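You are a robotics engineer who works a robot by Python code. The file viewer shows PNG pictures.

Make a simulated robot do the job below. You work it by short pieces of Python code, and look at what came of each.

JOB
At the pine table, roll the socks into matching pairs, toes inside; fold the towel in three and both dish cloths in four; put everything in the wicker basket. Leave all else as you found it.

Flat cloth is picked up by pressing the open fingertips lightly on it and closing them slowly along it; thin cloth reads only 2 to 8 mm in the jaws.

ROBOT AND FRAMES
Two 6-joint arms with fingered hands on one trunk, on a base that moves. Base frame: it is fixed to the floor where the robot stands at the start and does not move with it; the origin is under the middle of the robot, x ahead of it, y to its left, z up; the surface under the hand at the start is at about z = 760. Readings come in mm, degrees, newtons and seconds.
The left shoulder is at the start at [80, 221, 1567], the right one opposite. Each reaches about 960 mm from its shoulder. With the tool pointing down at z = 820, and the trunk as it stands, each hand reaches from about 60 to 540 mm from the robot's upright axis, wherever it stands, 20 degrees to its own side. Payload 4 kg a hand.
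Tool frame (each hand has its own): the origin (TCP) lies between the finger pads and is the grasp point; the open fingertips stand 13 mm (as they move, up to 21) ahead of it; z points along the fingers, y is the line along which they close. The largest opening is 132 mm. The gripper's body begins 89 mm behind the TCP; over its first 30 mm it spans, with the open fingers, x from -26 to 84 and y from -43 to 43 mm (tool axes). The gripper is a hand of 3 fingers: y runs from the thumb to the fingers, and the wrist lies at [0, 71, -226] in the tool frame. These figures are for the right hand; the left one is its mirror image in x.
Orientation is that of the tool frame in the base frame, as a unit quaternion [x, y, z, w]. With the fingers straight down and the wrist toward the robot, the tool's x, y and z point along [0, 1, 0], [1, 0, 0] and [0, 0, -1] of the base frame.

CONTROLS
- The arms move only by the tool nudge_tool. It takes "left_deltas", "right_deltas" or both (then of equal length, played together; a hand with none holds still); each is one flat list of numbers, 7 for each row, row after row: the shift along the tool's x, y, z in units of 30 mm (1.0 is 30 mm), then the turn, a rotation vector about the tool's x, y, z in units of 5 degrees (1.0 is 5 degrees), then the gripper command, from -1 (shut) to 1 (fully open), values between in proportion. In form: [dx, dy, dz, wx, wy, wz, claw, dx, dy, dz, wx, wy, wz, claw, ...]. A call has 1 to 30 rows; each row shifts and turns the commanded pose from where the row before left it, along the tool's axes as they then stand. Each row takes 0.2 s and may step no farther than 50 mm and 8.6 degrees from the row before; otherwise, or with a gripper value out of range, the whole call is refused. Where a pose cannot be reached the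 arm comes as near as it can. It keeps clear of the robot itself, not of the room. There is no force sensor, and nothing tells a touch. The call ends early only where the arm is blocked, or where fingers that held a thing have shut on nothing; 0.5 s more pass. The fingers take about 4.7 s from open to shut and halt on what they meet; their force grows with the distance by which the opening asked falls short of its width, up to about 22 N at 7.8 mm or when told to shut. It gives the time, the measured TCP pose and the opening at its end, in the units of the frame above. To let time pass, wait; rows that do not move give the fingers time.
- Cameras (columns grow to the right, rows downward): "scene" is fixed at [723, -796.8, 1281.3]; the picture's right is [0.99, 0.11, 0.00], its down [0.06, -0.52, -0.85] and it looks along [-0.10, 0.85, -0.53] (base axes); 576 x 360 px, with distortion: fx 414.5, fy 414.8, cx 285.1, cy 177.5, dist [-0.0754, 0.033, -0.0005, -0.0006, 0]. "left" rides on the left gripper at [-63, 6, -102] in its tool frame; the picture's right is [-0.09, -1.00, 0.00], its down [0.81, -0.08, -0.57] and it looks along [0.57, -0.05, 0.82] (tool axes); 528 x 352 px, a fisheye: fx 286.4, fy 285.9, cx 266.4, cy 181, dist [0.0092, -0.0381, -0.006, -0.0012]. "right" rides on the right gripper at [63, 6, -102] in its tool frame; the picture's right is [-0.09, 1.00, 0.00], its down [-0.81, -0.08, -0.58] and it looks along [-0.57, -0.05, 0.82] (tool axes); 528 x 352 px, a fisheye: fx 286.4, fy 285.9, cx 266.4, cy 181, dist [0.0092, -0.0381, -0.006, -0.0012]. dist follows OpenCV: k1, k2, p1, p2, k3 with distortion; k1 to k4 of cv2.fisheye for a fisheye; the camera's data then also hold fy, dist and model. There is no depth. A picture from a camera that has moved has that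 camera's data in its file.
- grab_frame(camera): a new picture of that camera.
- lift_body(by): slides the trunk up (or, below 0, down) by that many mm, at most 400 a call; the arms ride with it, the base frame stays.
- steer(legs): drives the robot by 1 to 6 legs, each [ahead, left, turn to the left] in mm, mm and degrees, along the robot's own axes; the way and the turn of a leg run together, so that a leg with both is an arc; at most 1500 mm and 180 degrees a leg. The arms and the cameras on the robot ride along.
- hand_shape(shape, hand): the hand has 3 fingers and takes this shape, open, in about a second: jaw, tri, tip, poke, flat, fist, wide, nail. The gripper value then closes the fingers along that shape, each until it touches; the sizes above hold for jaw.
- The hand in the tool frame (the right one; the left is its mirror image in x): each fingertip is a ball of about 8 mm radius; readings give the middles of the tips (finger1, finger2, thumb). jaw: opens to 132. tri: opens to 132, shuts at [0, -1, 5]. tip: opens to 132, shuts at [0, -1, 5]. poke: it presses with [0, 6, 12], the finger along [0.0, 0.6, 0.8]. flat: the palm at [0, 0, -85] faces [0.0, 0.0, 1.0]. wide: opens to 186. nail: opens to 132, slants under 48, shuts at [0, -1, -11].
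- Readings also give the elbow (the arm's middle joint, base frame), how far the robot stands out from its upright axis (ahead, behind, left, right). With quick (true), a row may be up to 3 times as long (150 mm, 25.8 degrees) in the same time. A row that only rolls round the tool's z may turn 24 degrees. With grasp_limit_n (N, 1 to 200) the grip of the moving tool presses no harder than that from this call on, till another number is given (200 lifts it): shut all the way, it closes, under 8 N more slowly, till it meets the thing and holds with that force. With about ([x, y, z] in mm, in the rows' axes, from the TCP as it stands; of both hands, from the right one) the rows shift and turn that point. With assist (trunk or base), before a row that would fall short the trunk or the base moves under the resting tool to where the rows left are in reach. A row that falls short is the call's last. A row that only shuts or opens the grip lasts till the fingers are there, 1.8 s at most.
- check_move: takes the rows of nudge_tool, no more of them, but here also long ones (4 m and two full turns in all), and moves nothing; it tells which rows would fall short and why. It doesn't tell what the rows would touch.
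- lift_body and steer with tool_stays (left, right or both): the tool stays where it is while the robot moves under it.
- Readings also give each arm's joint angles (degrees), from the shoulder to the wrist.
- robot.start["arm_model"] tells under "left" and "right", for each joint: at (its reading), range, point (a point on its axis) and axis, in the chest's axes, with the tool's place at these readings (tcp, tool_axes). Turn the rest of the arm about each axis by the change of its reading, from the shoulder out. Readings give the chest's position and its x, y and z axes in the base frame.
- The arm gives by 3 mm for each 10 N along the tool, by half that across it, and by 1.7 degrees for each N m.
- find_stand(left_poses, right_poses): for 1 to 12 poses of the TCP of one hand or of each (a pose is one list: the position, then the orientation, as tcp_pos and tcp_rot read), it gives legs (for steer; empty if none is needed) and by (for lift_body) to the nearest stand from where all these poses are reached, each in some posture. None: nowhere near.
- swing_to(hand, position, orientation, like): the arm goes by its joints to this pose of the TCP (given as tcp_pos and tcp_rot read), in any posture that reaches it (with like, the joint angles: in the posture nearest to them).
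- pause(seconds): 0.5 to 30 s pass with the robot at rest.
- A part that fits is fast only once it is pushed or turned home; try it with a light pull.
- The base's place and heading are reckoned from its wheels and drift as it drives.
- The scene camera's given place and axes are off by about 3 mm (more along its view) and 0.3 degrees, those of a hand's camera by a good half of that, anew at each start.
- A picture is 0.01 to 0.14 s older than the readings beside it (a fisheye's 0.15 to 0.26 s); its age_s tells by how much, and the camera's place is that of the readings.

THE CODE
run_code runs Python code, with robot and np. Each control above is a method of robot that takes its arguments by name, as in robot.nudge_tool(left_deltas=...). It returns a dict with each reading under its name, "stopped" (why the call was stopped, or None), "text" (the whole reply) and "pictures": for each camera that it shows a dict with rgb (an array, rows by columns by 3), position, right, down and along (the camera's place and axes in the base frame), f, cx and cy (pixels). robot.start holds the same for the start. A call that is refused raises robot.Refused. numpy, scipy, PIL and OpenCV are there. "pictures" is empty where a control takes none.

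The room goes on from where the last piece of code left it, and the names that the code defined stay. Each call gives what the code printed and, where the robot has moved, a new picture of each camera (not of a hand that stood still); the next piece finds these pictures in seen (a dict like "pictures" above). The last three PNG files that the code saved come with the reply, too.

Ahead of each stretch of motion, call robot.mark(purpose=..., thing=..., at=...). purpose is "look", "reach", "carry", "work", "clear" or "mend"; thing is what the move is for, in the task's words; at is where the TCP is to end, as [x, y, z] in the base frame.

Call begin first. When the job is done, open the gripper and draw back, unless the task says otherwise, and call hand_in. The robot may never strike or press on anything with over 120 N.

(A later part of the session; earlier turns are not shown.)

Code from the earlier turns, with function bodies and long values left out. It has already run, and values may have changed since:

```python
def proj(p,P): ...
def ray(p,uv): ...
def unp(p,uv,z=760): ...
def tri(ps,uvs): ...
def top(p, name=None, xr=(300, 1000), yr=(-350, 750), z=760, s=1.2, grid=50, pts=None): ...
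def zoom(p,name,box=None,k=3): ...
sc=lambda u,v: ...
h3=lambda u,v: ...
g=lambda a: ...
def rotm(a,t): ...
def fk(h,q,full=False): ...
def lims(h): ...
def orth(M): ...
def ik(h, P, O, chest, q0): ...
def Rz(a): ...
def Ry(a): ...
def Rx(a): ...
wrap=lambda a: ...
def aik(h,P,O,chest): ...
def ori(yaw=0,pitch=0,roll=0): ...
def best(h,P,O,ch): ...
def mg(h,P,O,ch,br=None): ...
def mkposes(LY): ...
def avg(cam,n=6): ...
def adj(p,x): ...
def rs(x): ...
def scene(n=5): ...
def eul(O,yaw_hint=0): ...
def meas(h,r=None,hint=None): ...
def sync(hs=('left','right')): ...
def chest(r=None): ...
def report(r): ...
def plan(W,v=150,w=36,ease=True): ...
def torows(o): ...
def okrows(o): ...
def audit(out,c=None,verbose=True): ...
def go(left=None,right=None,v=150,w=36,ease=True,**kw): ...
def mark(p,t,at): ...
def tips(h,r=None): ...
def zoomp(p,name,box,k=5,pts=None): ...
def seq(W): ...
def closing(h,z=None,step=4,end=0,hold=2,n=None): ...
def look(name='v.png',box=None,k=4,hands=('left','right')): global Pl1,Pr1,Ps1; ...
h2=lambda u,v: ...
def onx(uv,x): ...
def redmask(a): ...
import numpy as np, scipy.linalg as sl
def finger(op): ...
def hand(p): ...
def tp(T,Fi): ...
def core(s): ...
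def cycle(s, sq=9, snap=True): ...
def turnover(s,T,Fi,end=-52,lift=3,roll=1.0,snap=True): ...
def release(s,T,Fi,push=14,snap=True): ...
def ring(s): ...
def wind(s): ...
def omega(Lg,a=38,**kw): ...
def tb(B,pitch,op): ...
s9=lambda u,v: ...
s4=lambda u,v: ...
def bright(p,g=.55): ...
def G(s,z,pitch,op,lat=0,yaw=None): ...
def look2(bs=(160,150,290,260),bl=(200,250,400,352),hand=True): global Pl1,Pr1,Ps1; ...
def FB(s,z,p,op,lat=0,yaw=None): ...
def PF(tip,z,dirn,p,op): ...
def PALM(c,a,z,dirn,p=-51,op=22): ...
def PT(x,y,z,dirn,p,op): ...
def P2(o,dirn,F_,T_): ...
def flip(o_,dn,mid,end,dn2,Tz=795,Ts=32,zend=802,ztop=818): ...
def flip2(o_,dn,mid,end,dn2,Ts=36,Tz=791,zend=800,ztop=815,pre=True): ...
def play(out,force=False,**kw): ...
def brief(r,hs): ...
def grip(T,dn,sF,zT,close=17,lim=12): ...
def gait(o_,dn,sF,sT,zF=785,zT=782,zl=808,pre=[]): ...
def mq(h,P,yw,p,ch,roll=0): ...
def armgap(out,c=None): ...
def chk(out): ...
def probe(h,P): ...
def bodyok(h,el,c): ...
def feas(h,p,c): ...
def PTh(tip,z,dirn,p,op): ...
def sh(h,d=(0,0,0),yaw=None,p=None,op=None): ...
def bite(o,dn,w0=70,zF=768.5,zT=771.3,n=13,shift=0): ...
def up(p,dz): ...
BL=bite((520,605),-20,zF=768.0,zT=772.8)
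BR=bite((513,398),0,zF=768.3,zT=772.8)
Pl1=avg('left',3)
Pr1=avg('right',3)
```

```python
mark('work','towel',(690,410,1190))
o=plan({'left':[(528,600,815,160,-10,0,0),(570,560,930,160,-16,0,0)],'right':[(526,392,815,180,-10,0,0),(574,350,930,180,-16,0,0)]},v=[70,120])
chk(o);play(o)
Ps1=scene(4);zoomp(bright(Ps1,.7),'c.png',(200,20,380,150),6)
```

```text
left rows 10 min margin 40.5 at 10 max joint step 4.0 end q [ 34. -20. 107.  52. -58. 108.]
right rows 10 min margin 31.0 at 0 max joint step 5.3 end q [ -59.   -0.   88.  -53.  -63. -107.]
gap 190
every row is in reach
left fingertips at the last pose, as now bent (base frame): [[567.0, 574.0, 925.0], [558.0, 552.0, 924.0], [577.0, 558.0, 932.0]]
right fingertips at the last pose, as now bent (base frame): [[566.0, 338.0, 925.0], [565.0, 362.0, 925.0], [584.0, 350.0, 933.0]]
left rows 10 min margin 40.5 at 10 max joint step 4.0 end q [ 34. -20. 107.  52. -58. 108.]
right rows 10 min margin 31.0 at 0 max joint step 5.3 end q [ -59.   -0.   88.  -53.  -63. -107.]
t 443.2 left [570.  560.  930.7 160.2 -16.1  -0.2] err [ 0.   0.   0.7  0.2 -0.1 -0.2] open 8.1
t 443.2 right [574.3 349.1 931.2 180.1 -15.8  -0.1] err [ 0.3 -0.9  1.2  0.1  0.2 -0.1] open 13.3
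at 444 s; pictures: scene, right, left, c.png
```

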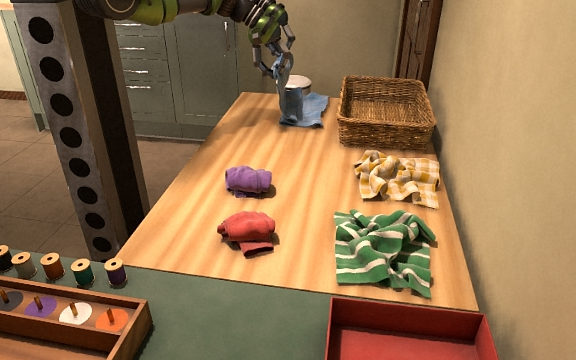

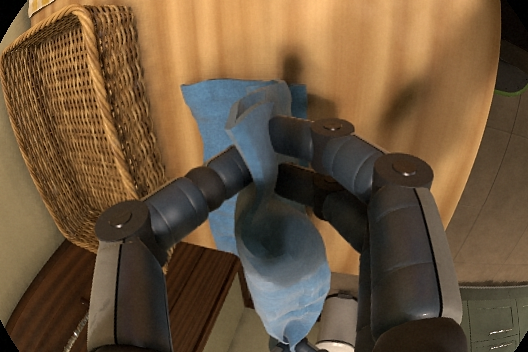

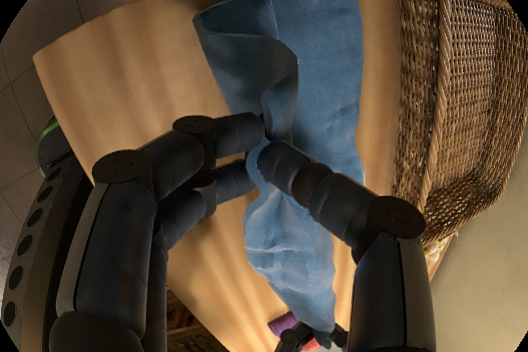

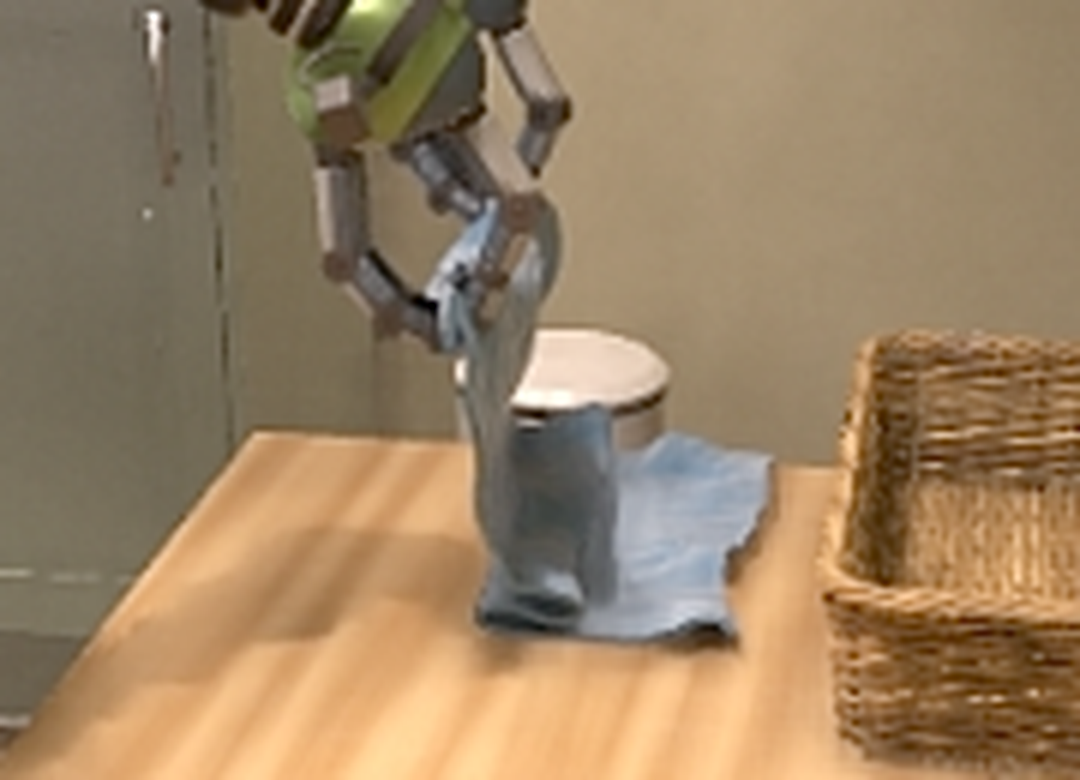

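```python
o=plan({'left':[(630,515,1080,160,-28,0,0),(680,430,1205,160,-38,0,0)],'right':[(625,303,1080,180,-28,0,0),(668,218,1205,180,-38,0,0)]},v=130)
chk(o);play(o)
Ps1=scene(4);zoomp(bright(Ps1,.7),'c.png',(200,0,400,170),5)
```

```text
left rows 14 min margin 9.4 at 14 max joint step 4.5 end q [  6. -14. 138.  34. -52. 152.]
right rows 14 min margin 15.6 at 14 max joint step 4.0 end q [ -40.   -7.  131.  -47.  -60. -142.]
gap 210
every row is in reach
left fingertips at the last pose, as now bent (base frame): [[680.0, 443.0, 1199.0], [672.0, 420.0, 1197.0], [685.0, 428.0, 1209.0]]
right fingertips at the last pose, as now bent (base frame): [[663.0, 206.0, 1198.0], [662.0, 230.0, 1197.0], [676.0, 218.0, 1211.0]]
left rows 14 min margin 9.4 at 14 max joint step 4.5 end q [  6. -14. 138.  34. -52. 152.]
right rows 14 min margin 15.6 at 14 max joint step 4.0 end q [ -40.   -7.  131.  -47.  -60. -142.]
t 447.7 left [ 680.3  429.6 1205.1  159.8  -38.3    0. ] err [ 0.3 -0.4  0.1 -0.2 -0.3  0. ] open 7.0
t 447.7 right [ 668.7  217.4 1205.2  180.2  -37.9    0.2] err [ 0.7 -0.6  0.2  0.2  0.1  0.2] open 10.9
at 448 s; pictures: scene, right, left, c.png
```

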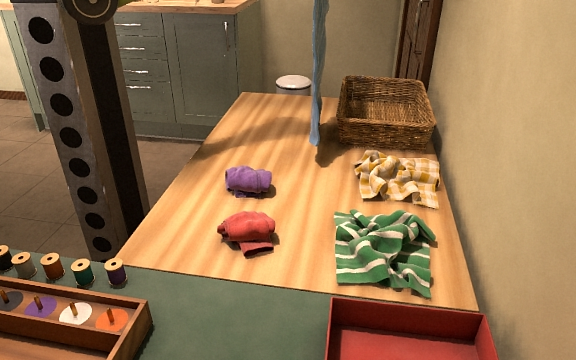

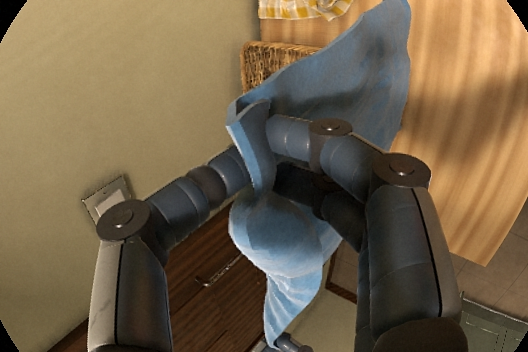

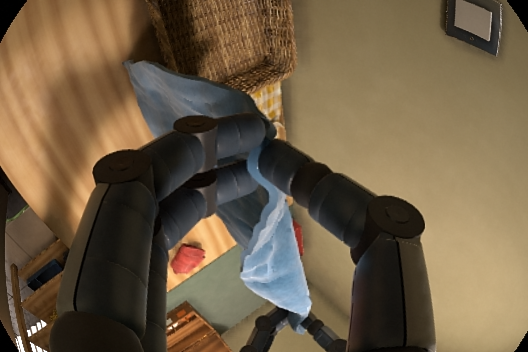

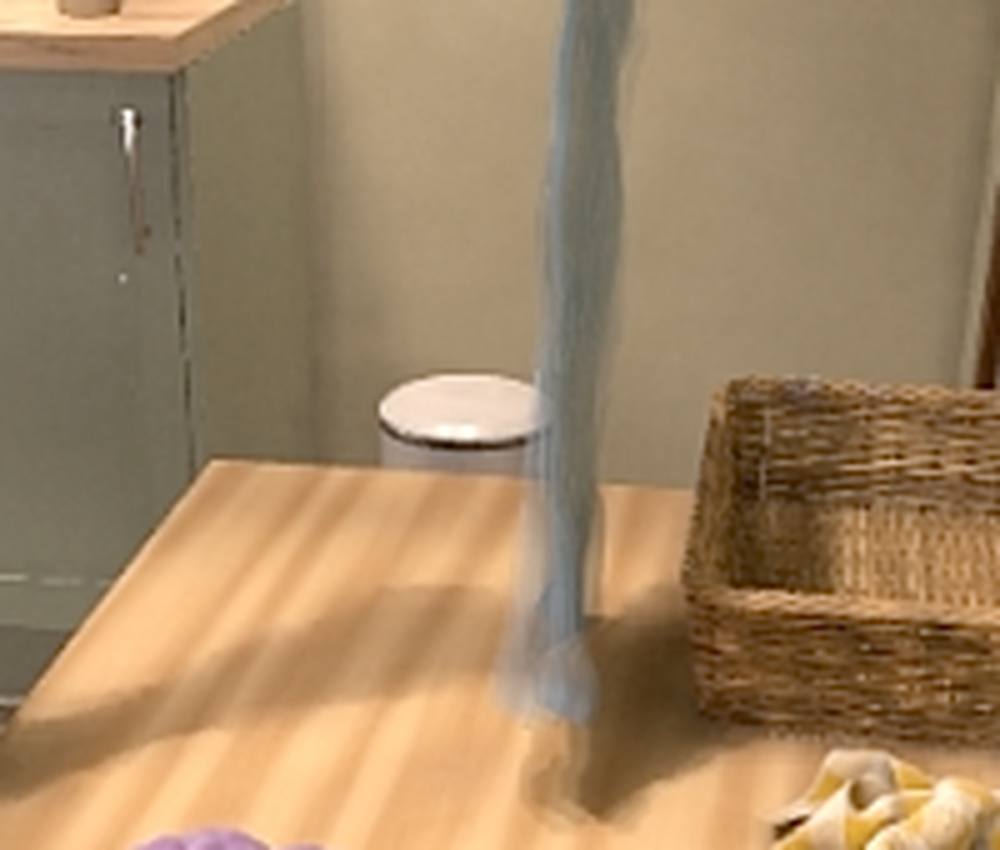

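```python
Ps1=scene(1);Pl1=avg('left',1);Pr1=avg('right',1)
zoomp(bright(Ps1,.7),'c.png',(290,110,350,170),14)
zoomp(bright(Pl1,.6),'a.png',(100,30,340,340),3);zoomp(bright(Pr1,.6),'b.png',(200,0,440,340),3)
for v in(140,144,148):
    d=ray(Ps1,[(315,v)])[0];o_=np.array(Ps1['position']);print(v,(o_+d*(185-o_[1])/d[1]).round())
print(seen['left'].keys())
```

```text
140 [698. 185. 799.]
144 [698. 185. 788.]
148 [699. 185. 776.]
dict_keys(['position', 'right', 'down', 'along', 'f', 'cx', 'cy', 'fy', 'dist', 'model', 'age_s', 'rgb'])
at 452 s; pictures: c.png, a.png, b.png
```

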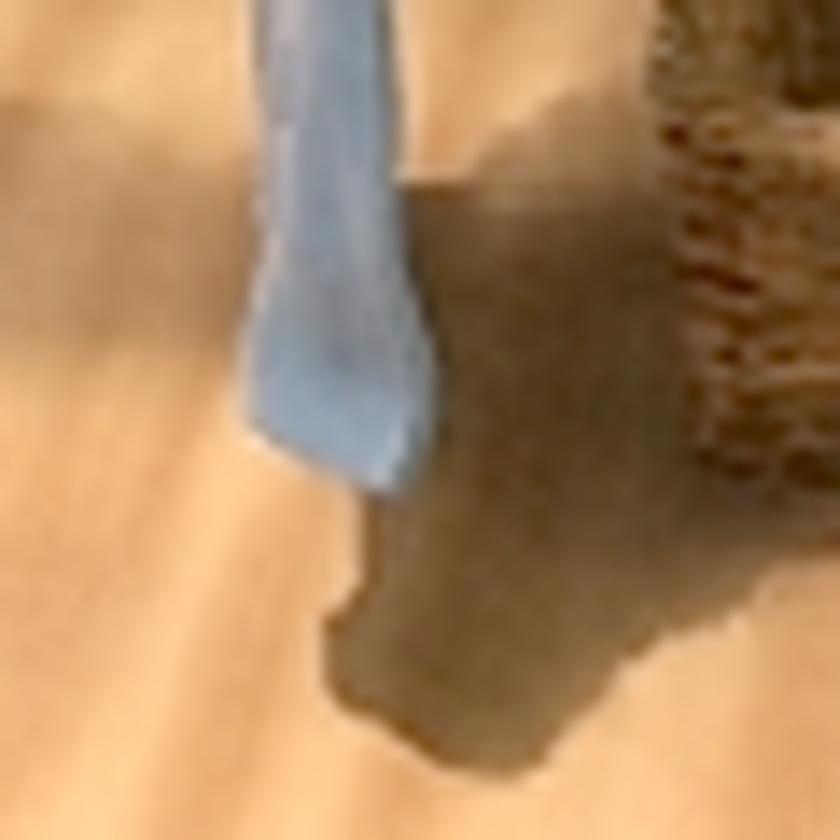

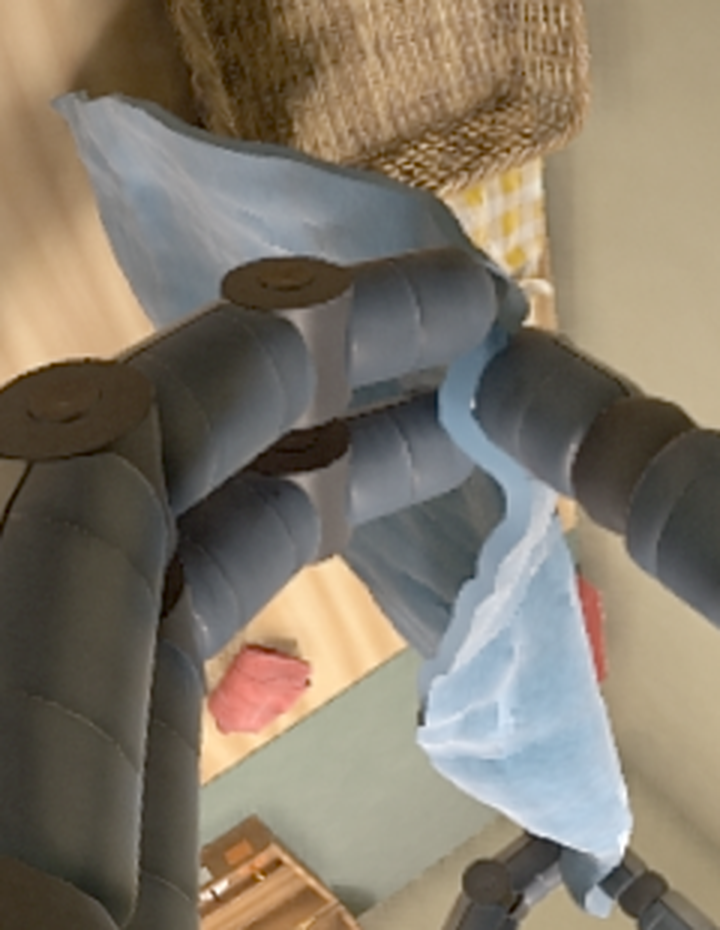

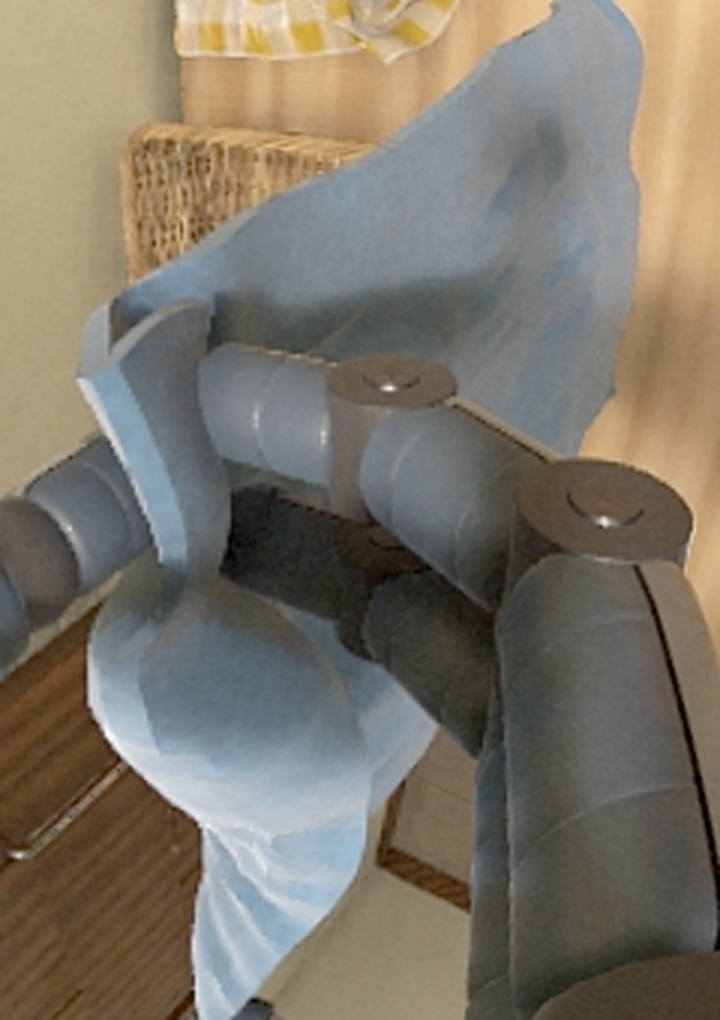

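```python
print(tri([Pl1,Pr1],[(119,63),(404,131)]))
print(tri([Ps1,Pr1],[(317,145),(391,-3)]))
def two(x,z,p,yl=430,yr=218,dx=6,dz=0,op=0,ya=(160,180)):
    return (x+dx,yl,z+dz,ya[0],p,0,op),(x-dx,yr,z-dz,ya[1],p,0,op)
W=[two(698,1190,-36),two(660,1142,-30),two(560,1045,-18),two(455,940,-4)]
o=plan({'left':[w[0] for w in W],'right':[w[1] for w in W]},v=[70,100,120,120])
chk(o)
```

```text
(array([691.8, 388.3, 762.2]), [array([ 1. , -0.4]), array([0.9, 0.3])])
(array([711.6, 136. , 812.1]), [array([ 2.8, -0.6]), array([ 4.4, -0.1])])
left rows 19 min margin 9.3 at 0 max joint step 2.5 end q [ -3. -38. 122.  18. -42. 154.]
right rows 19 min margin 15.6 at 0 max joint step 2.2 end q [ -59.  -24.  115.  -40.  -69. -113.]
gap 221
every row is in reach
left fingertips at the last pose, as now bent (base frame): [[458.0, 444.0, 937.0], [450.0, 421.0, 936.0], [467.0, 428.0, 940.0]]
right fingertips at the last pose, as now bent (base frame): [[442.0, 206.0, 937.0], [441.0, 230.0, 937.0], [460.0, 218.0, 939.0]]
at 452 s; pictures: scene
```

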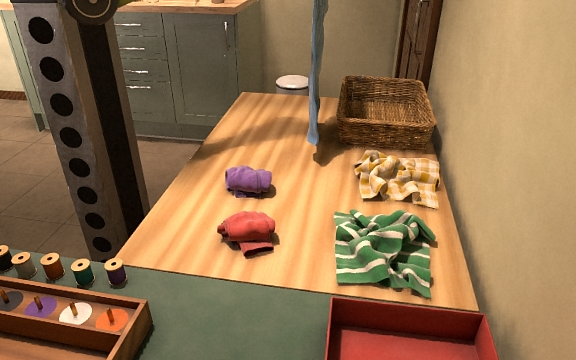

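```python
W=[two(x,z,p,428,220,6,19) for x,z,p in [(698,1193,-38),(664,1148,-31),(565,1050,-18),(455,940,-4)]]
o=plan({'left':[w[0] for w in W],'right':[w[1] for w in W]},v=[60,90,120,120])
mark('work','towel',W[-1][0])
play(o)
Ps1=scene(3);Pl1=avg('left',1);Pr1=avg('right',1)
zoomp(bright(Ps1,.7),'c.png',(200,50,360,180),6)
top(bright(Ps1,.7),'a.png',(380,780),(100,520),764,2.2,50)
```

```text
left rows 20 min margin 9.3 at 0 max joint step 2.6 end q [ -4. -39. 125.  16. -45. 157.]
right rows 20 min margin 15.6 at 0 max joint step 2.4 end q [ -59.  -24.  111.  -41.  -67. -111.]
t 457.4 left [460.2 427.6 959.4 160.1  -3.9   0.1] err [-0.8 -0.4  0.4  0.1  0.1  0.1] open 6.5
t 457.4 right [449.5 219.7 921.8 179.8  -4.1  -0. ] err [ 0.5 -0.3  0.8 -0.2 -0.1 -0. ] open 10.4
at 457 s; pictures: scene, right, left, c.png, a.png
```

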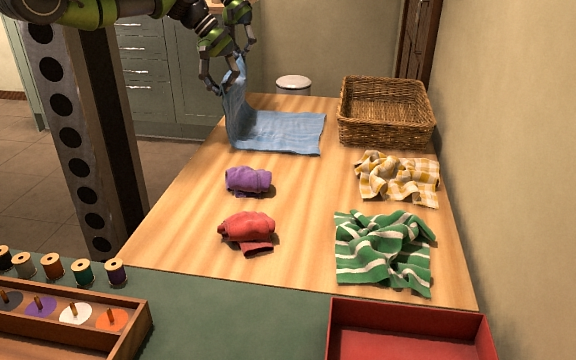

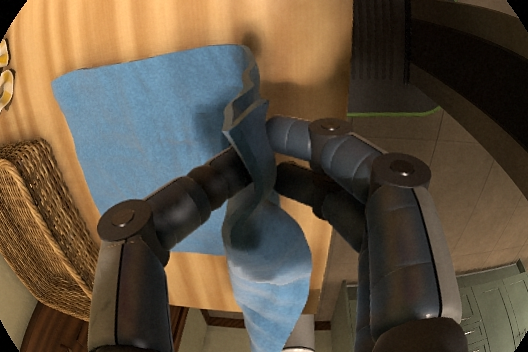

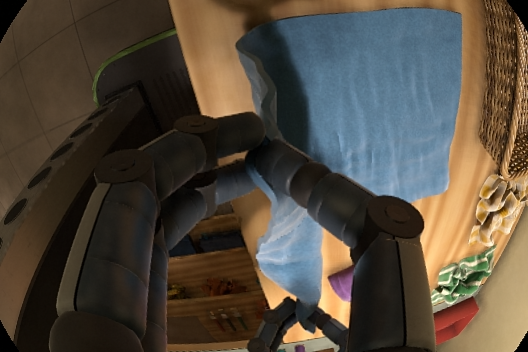

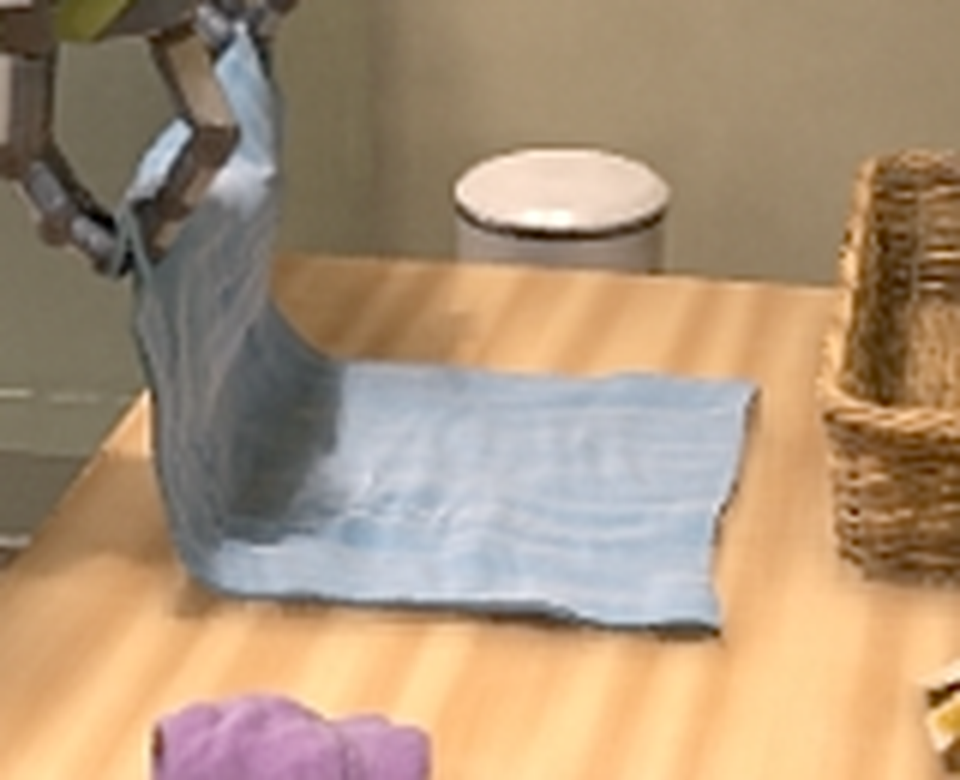

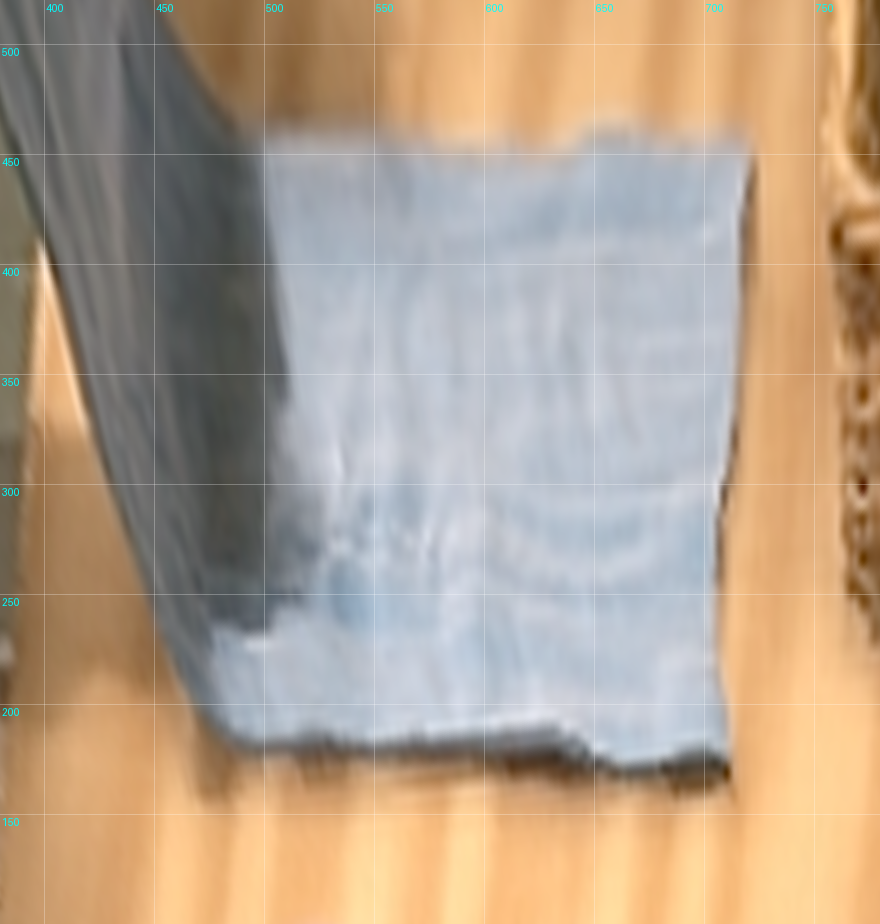

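```python
print(unp(Pl1,[(461,13),(449,190)],765),unp(Pr1,[(53,78)],765))
o=plan({'left':[(492,428,905,160,10,0,0),(532,428,842,160,22,0,0),(552,427,796,160,30,0,0)],
        'right':[(464,220,878,180,10,0,0),(491,220,828,180,22,0,0),(506,219,796,180,30,0,0)]},v=[90,90,70])
chk(o)
mark('work','towel',(552,427,796))
play(o)
Ps1=scene(3);Pl1=avg('left',1);Pr1=avg('right',1)
zoomp(bright(Ps1,.7),'c.png',(200,50,360,180),6)
```

```text
[[726.3 453.6 765. ]
 [715.9 175.2 765. ]] [[710.9 177.  765. ]]
left rows 13 min margin 3.9 at 13 max joint step 5.5 end q [ -9.   2.  68.   2. -60. 168.]
right rows 13 min margin 26.5 at 13 max joint step 5.0 end q [ -32.    3.   67.   -6.  -61. -145.]
gap 195
every row is in reach
left fingertips at the last pose, as now bent (base frame): [[548.0, 441.0, 796.0], [539.0, 419.0, 797.0], [556.0, 426.0, 793.0]]
right fingertips at the last pose, as now bent (base frame): [[497.0, 207.0, 799.0], [496.0, 231.0, 798.0], [513.0, 219.0, 791.0]]
left rows 13 min margin 3.9 at 13 max joint step 5.5 end q [ -9.   2.  68.   2. -60. 168.]
right rows 13 min margin 26.5 at 13 max joint step 5.0 end q [ -32.    3.   67.   -6.  -61. -145.]
t 460.5 left [552.4 427.2 796.  160.3  30.1  -0.2] err [ 0.4  0.2  0.   0.3  0.1 -0.2] open 6.2
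t 460.5 right [507.5 218.7 796.8 180.   30.    0. ] err [ 1.5 -0.3  0.8  0.  -0.   0. ] open 10.4
at 461 s; pictures: scene, right, left, c.png
```

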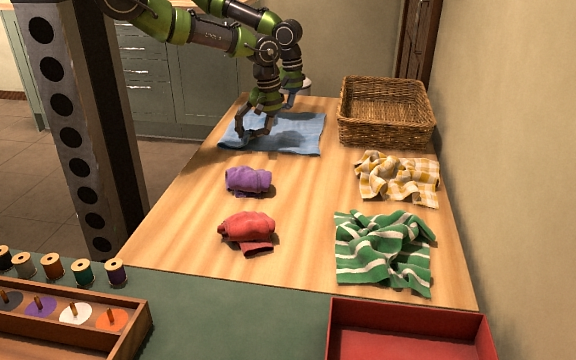

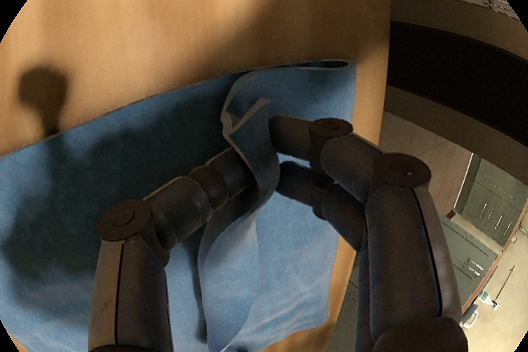

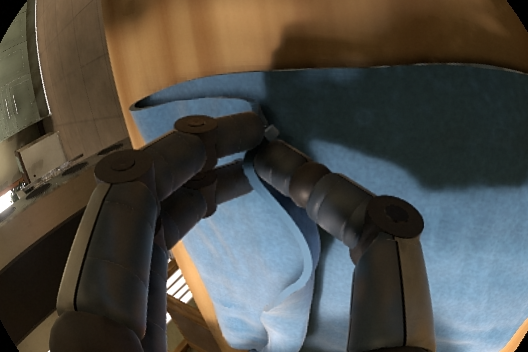

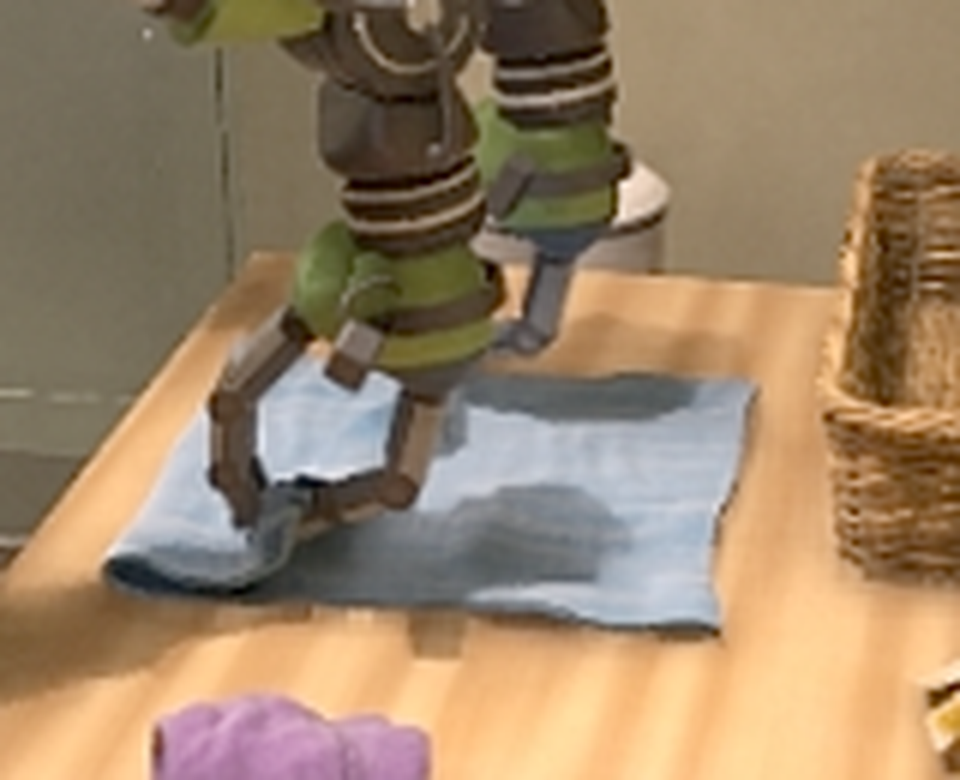

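```python
print('crease R',unp(Pr1,[(355,64)],770),'crease L',unp(Pl1,[(131,108)],770),unp(Ps1,[(217,145)],770))
zoomp(bright(Pl1,.6),'a.png',(100,30,400,300),3);zoomp(bright(Pr1,.6),'b.png',(130,30,430,300),3)
top(bright(Pr1,.6),'c.png',(380,620),(140,340),770,4,20)
```

```text
crease R [[429.3 192.4 770. ]] crease L [[424.  459.7 770. ]] [[432.5 184.5 770. ]]
at 461 s; pictures: a.png, b.png, c.png
```

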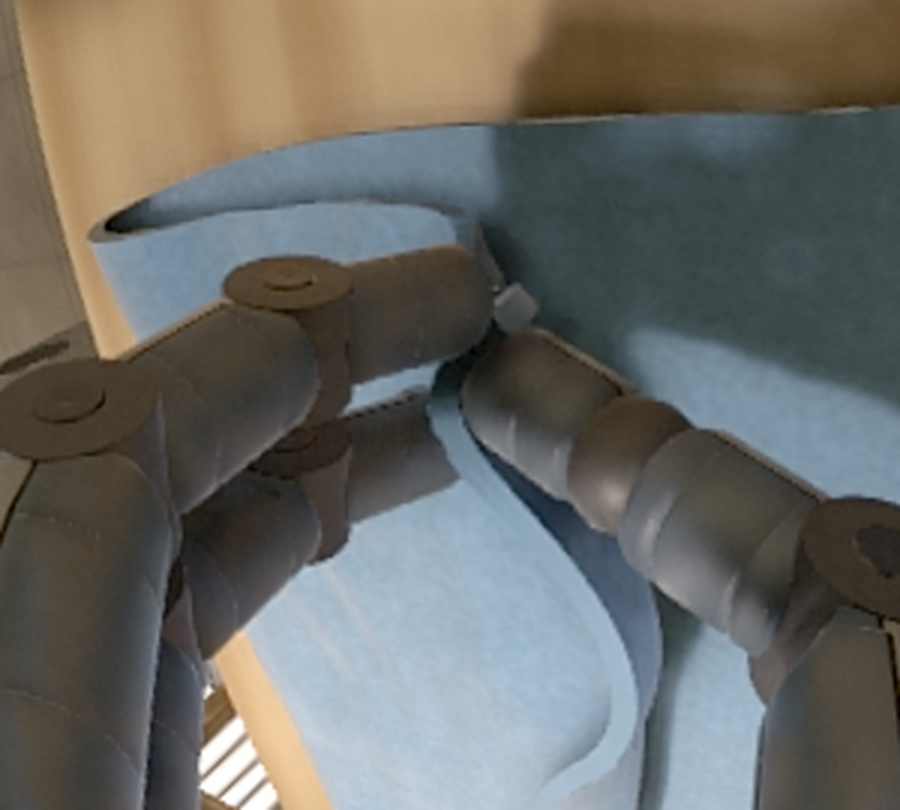

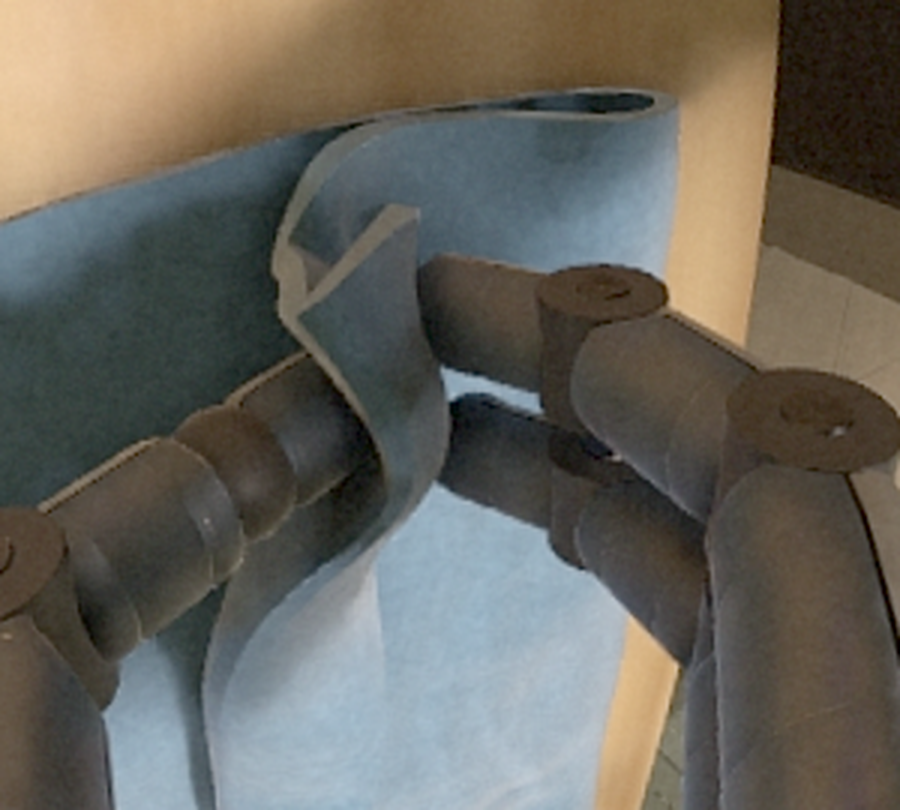

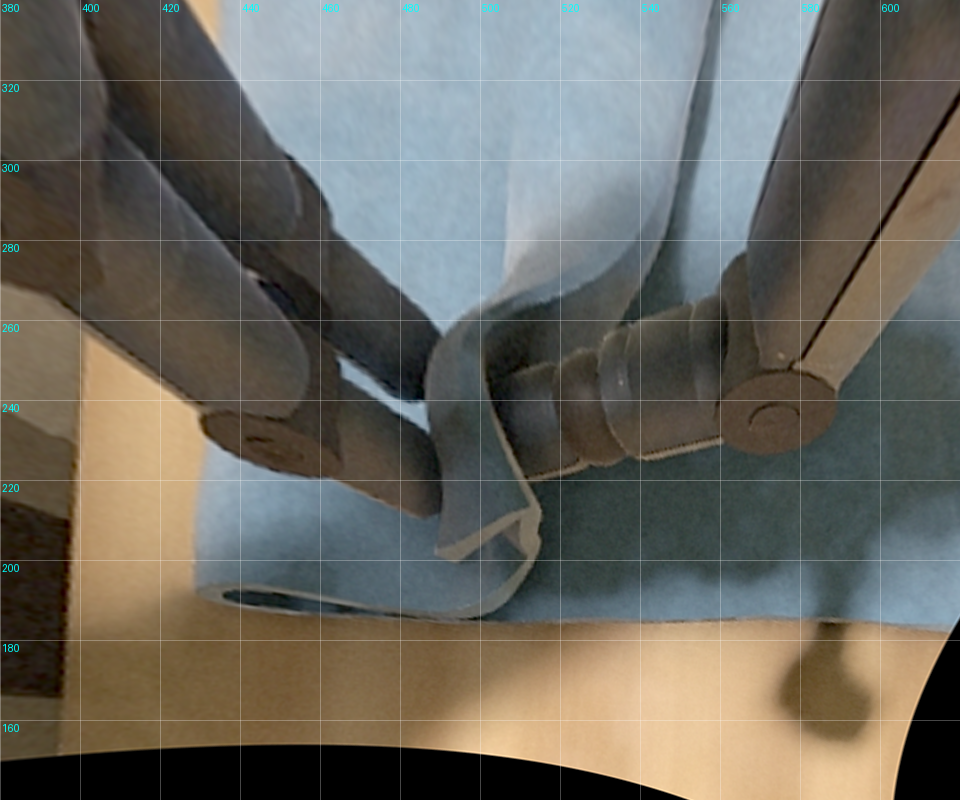

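```python
o=plan({'left':[(505,426,885,160,16,0,0),(532,427,842,160,24,0,0),(553,427,794,160,30,0,0)],
        'right':[(445,223,858,180,16,0,0),(466,224,826,180,25,0,0),(484,225,794,180,33,0,0)]},v=[110,70,70])
chk(o)
mark('mend','towel',(484,225,794))
play(o)
Ps1=scene(2);Pl1=avg('left',1);Pr1=avg('right',1)
top(bright(Pl1,.6),'a.png',(380,760),(300,500),770,2.5,20)
top(bright(Pr1,.6),'c.png',(380,760),(140,340),770,2.5,20)
```

```text
left rows 13 min margin 3.8 at 0 max joint step 12.6 end q [ -9.   2.  67.   2. -60. 168.]
right rows 13 min margin 26.7 at 0 max joint step 10.5 end q [ -34.    2.   67.   -4.  -63. -144.]
gap 192
every row is in reach
left fingertips at the last pose, as now bent (base frame): [[549.0, 441.0, 794.0], [540.0, 419.0, 795.0], [557.0, 426.0, 790.0]]
right fingertips at the last pose, as now bent (base frame): [[475.0, 213.0, 796.0], [474.0, 237.0, 797.0], [492.0, 225.0, 789.0]]
left rows 13 min margin 3.8 at 0 max joint step 12.6 end q [ -9.   2.  67.   2. -60. 168.]
right rows 13 min margin 26.7 at 0 max joint step 10.5 end q [ -34.    2.   67.   -4.  -63. -144.]
t 463.9 left [553.2 427.4 794.4 160.   29.9   0.3] err [ 0.2  0.4  0.4  0.  -0.1  0.3] open 6.2
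t 463.9 right [485.2 224.7 794.9 180.   32.8   0.3] err [ 1.2 -0.3  0.9  0.  -0.2  0.3] open 10.4
at 464 s; pictures: scene, right, a.png, c.png
```

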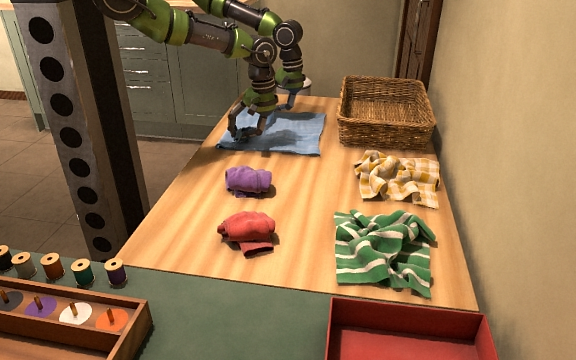

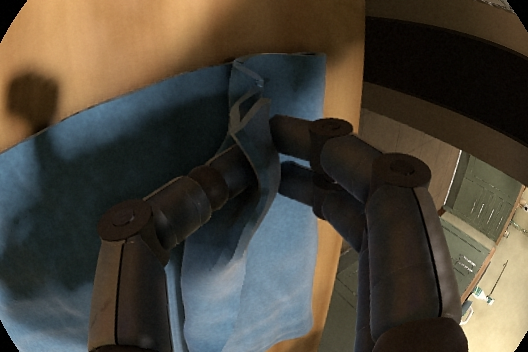

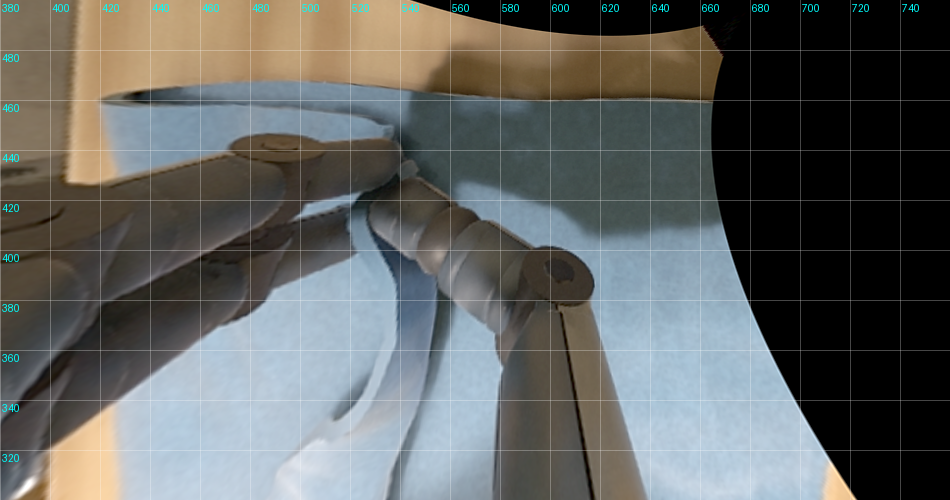

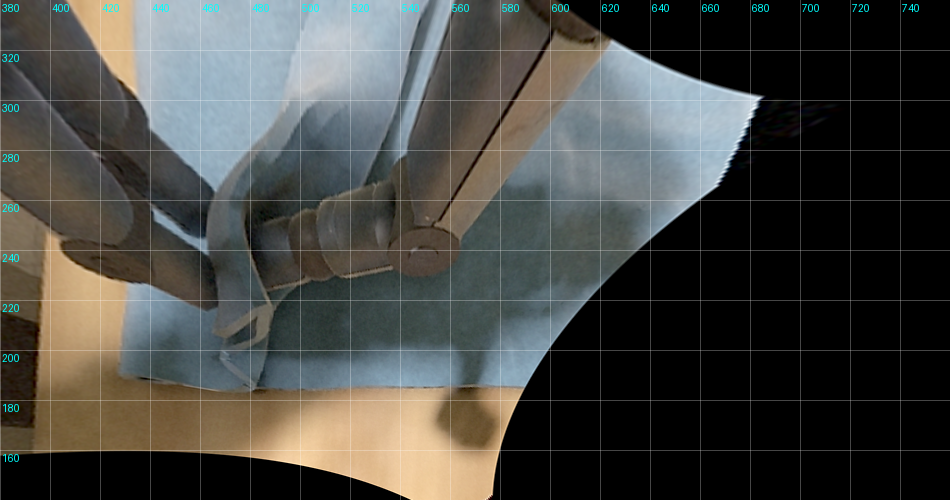

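```python
Ps1=scene(6);Pr1=avg('right',5)
zoomp(bright(Pr1,.55),'b.png',(150,30,390,350),3)
zoomp(bright(Ps1,.7),'c.png',(205,100,295,165),11)
```

```text
at 464 s; pictures: b.png, c.png
```

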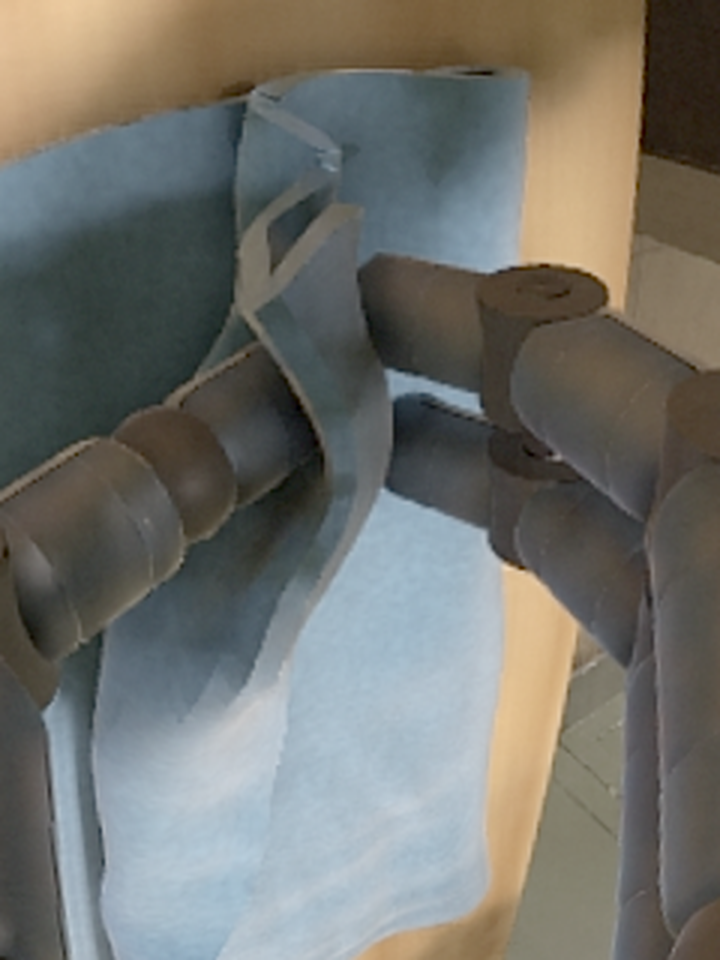

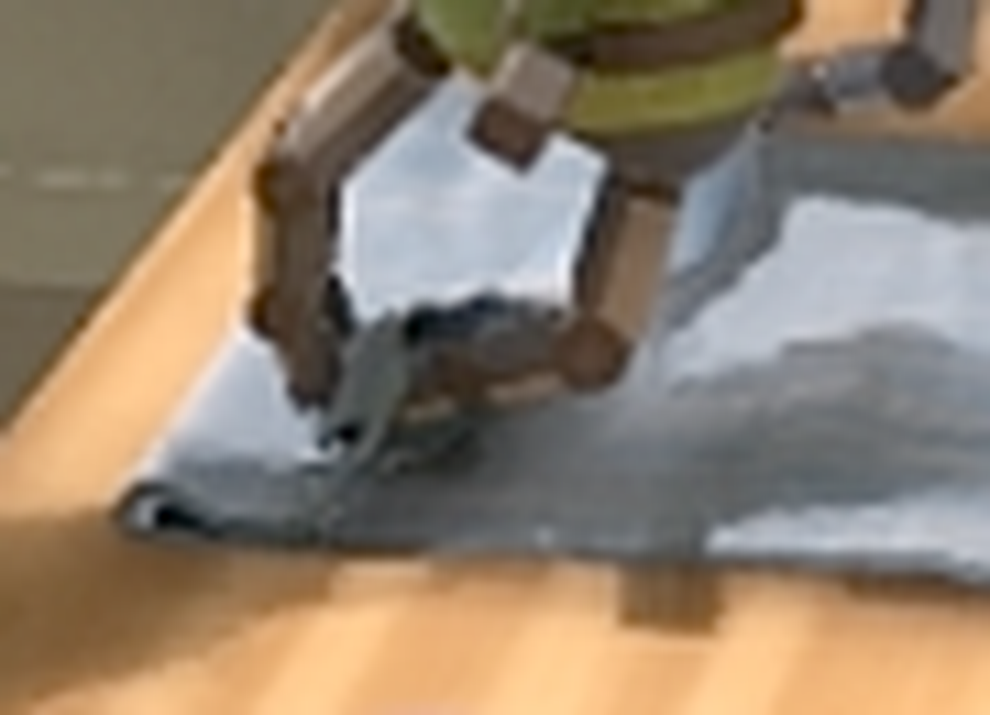

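```python
mark('work','towel',(560,428,792))
go(left=[(561,428,792,160,30,0,0)],right=[(531,219,792,180,33,0,0)],v=50)
mark('clear','towel',(690,425,835))
o=plan({'left':[(565,428,794,160,29,0,20),(610,428,810,160,22,0,36),(690,425,835,162,-6,0,54)],
        'right':[(536,219,794,180,32,0,22),(590,216,810,180,24,0,38),(680,205,835,180,-6,0,54)]},v=[40,90,110])
chk(o);play(o)
Ps1=scene(4);Pl1=avg('left',3);Pr1=avg('right',3)
top(bright(Pl1,.6),'a.png',(380,780),(250,500),768,2.4,20)
top(bright(Pr1,.6),'b.png',(380,780),(140,390),768,2.4,20)
zoomp(bright(Ps1,.7),'c.png',(200,80,360,180),6)
```

```text
left rows 6 min margin 3.8 at 0 max joint step 0.4 end q [ -9.   4.  65.   2. -59. 168.]
right rows 6 min margin 23.0 at 6 max joint step 1.9 end q [ -29.    9.   58.   -4.  -61. -149.]
t 466.3 left [560.8 428.3 792.5 160.   29.9   0.3] err [-0.2  0.3  0.5  0.  -0.1  0.3] open 6.2
t 466.3 right [531.1 219.2 793.  179.9  32.8   0.2] err [ 0.1  0.2  1.  -0.1 -0.2  0.2] open 10.4
left rows 13 min margin 4.2 at 0 max joint step 7.3 end q [ -2.  -1.  76.  22. -32. 150.]
right rows 13 min margin 23.0 at 7 max joint step 8.3 end q [ -28.    4.   70.  -35.  -37. -131.]
gap 192
every row is in reach
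left fingertips at the last pose, as now bent (base frame): [[687.0, 439.0, 831.0], [679.0, 416.0, 831.0], [695.0, 424.0, 835.0]]
right fingertips at the last pose, as now bent (base frame): [[672.0, 193.0, 831.0], [671.0, 217.0, 831.0], [690.0, 205.0, 836.0]]
left rows 13 min margin 4.2 at 0 max joint step 7.3 end q [ -2.  -1.  76.  22. -32. 150.]
right rows 13 min margin 23.0 at 7 max joint step 8.3 end q [ -28.    4.   70.  -35.  -37. -131.]
t 469.8 left [689.  426.2 835.8 162.1  -5.8   0.1] err [-1.   1.2  0.8  0.1  0.2  0.1] open 52.8
t 469.8 right [680.4 205.  836.3 179.9  -5.7  -0.2] err [ 0.4  0.   1.3 -0.1  0.3 -0.2] open 53.6
at 470 s; pictures: scene, right, left, a.png, b.png, c.png
```

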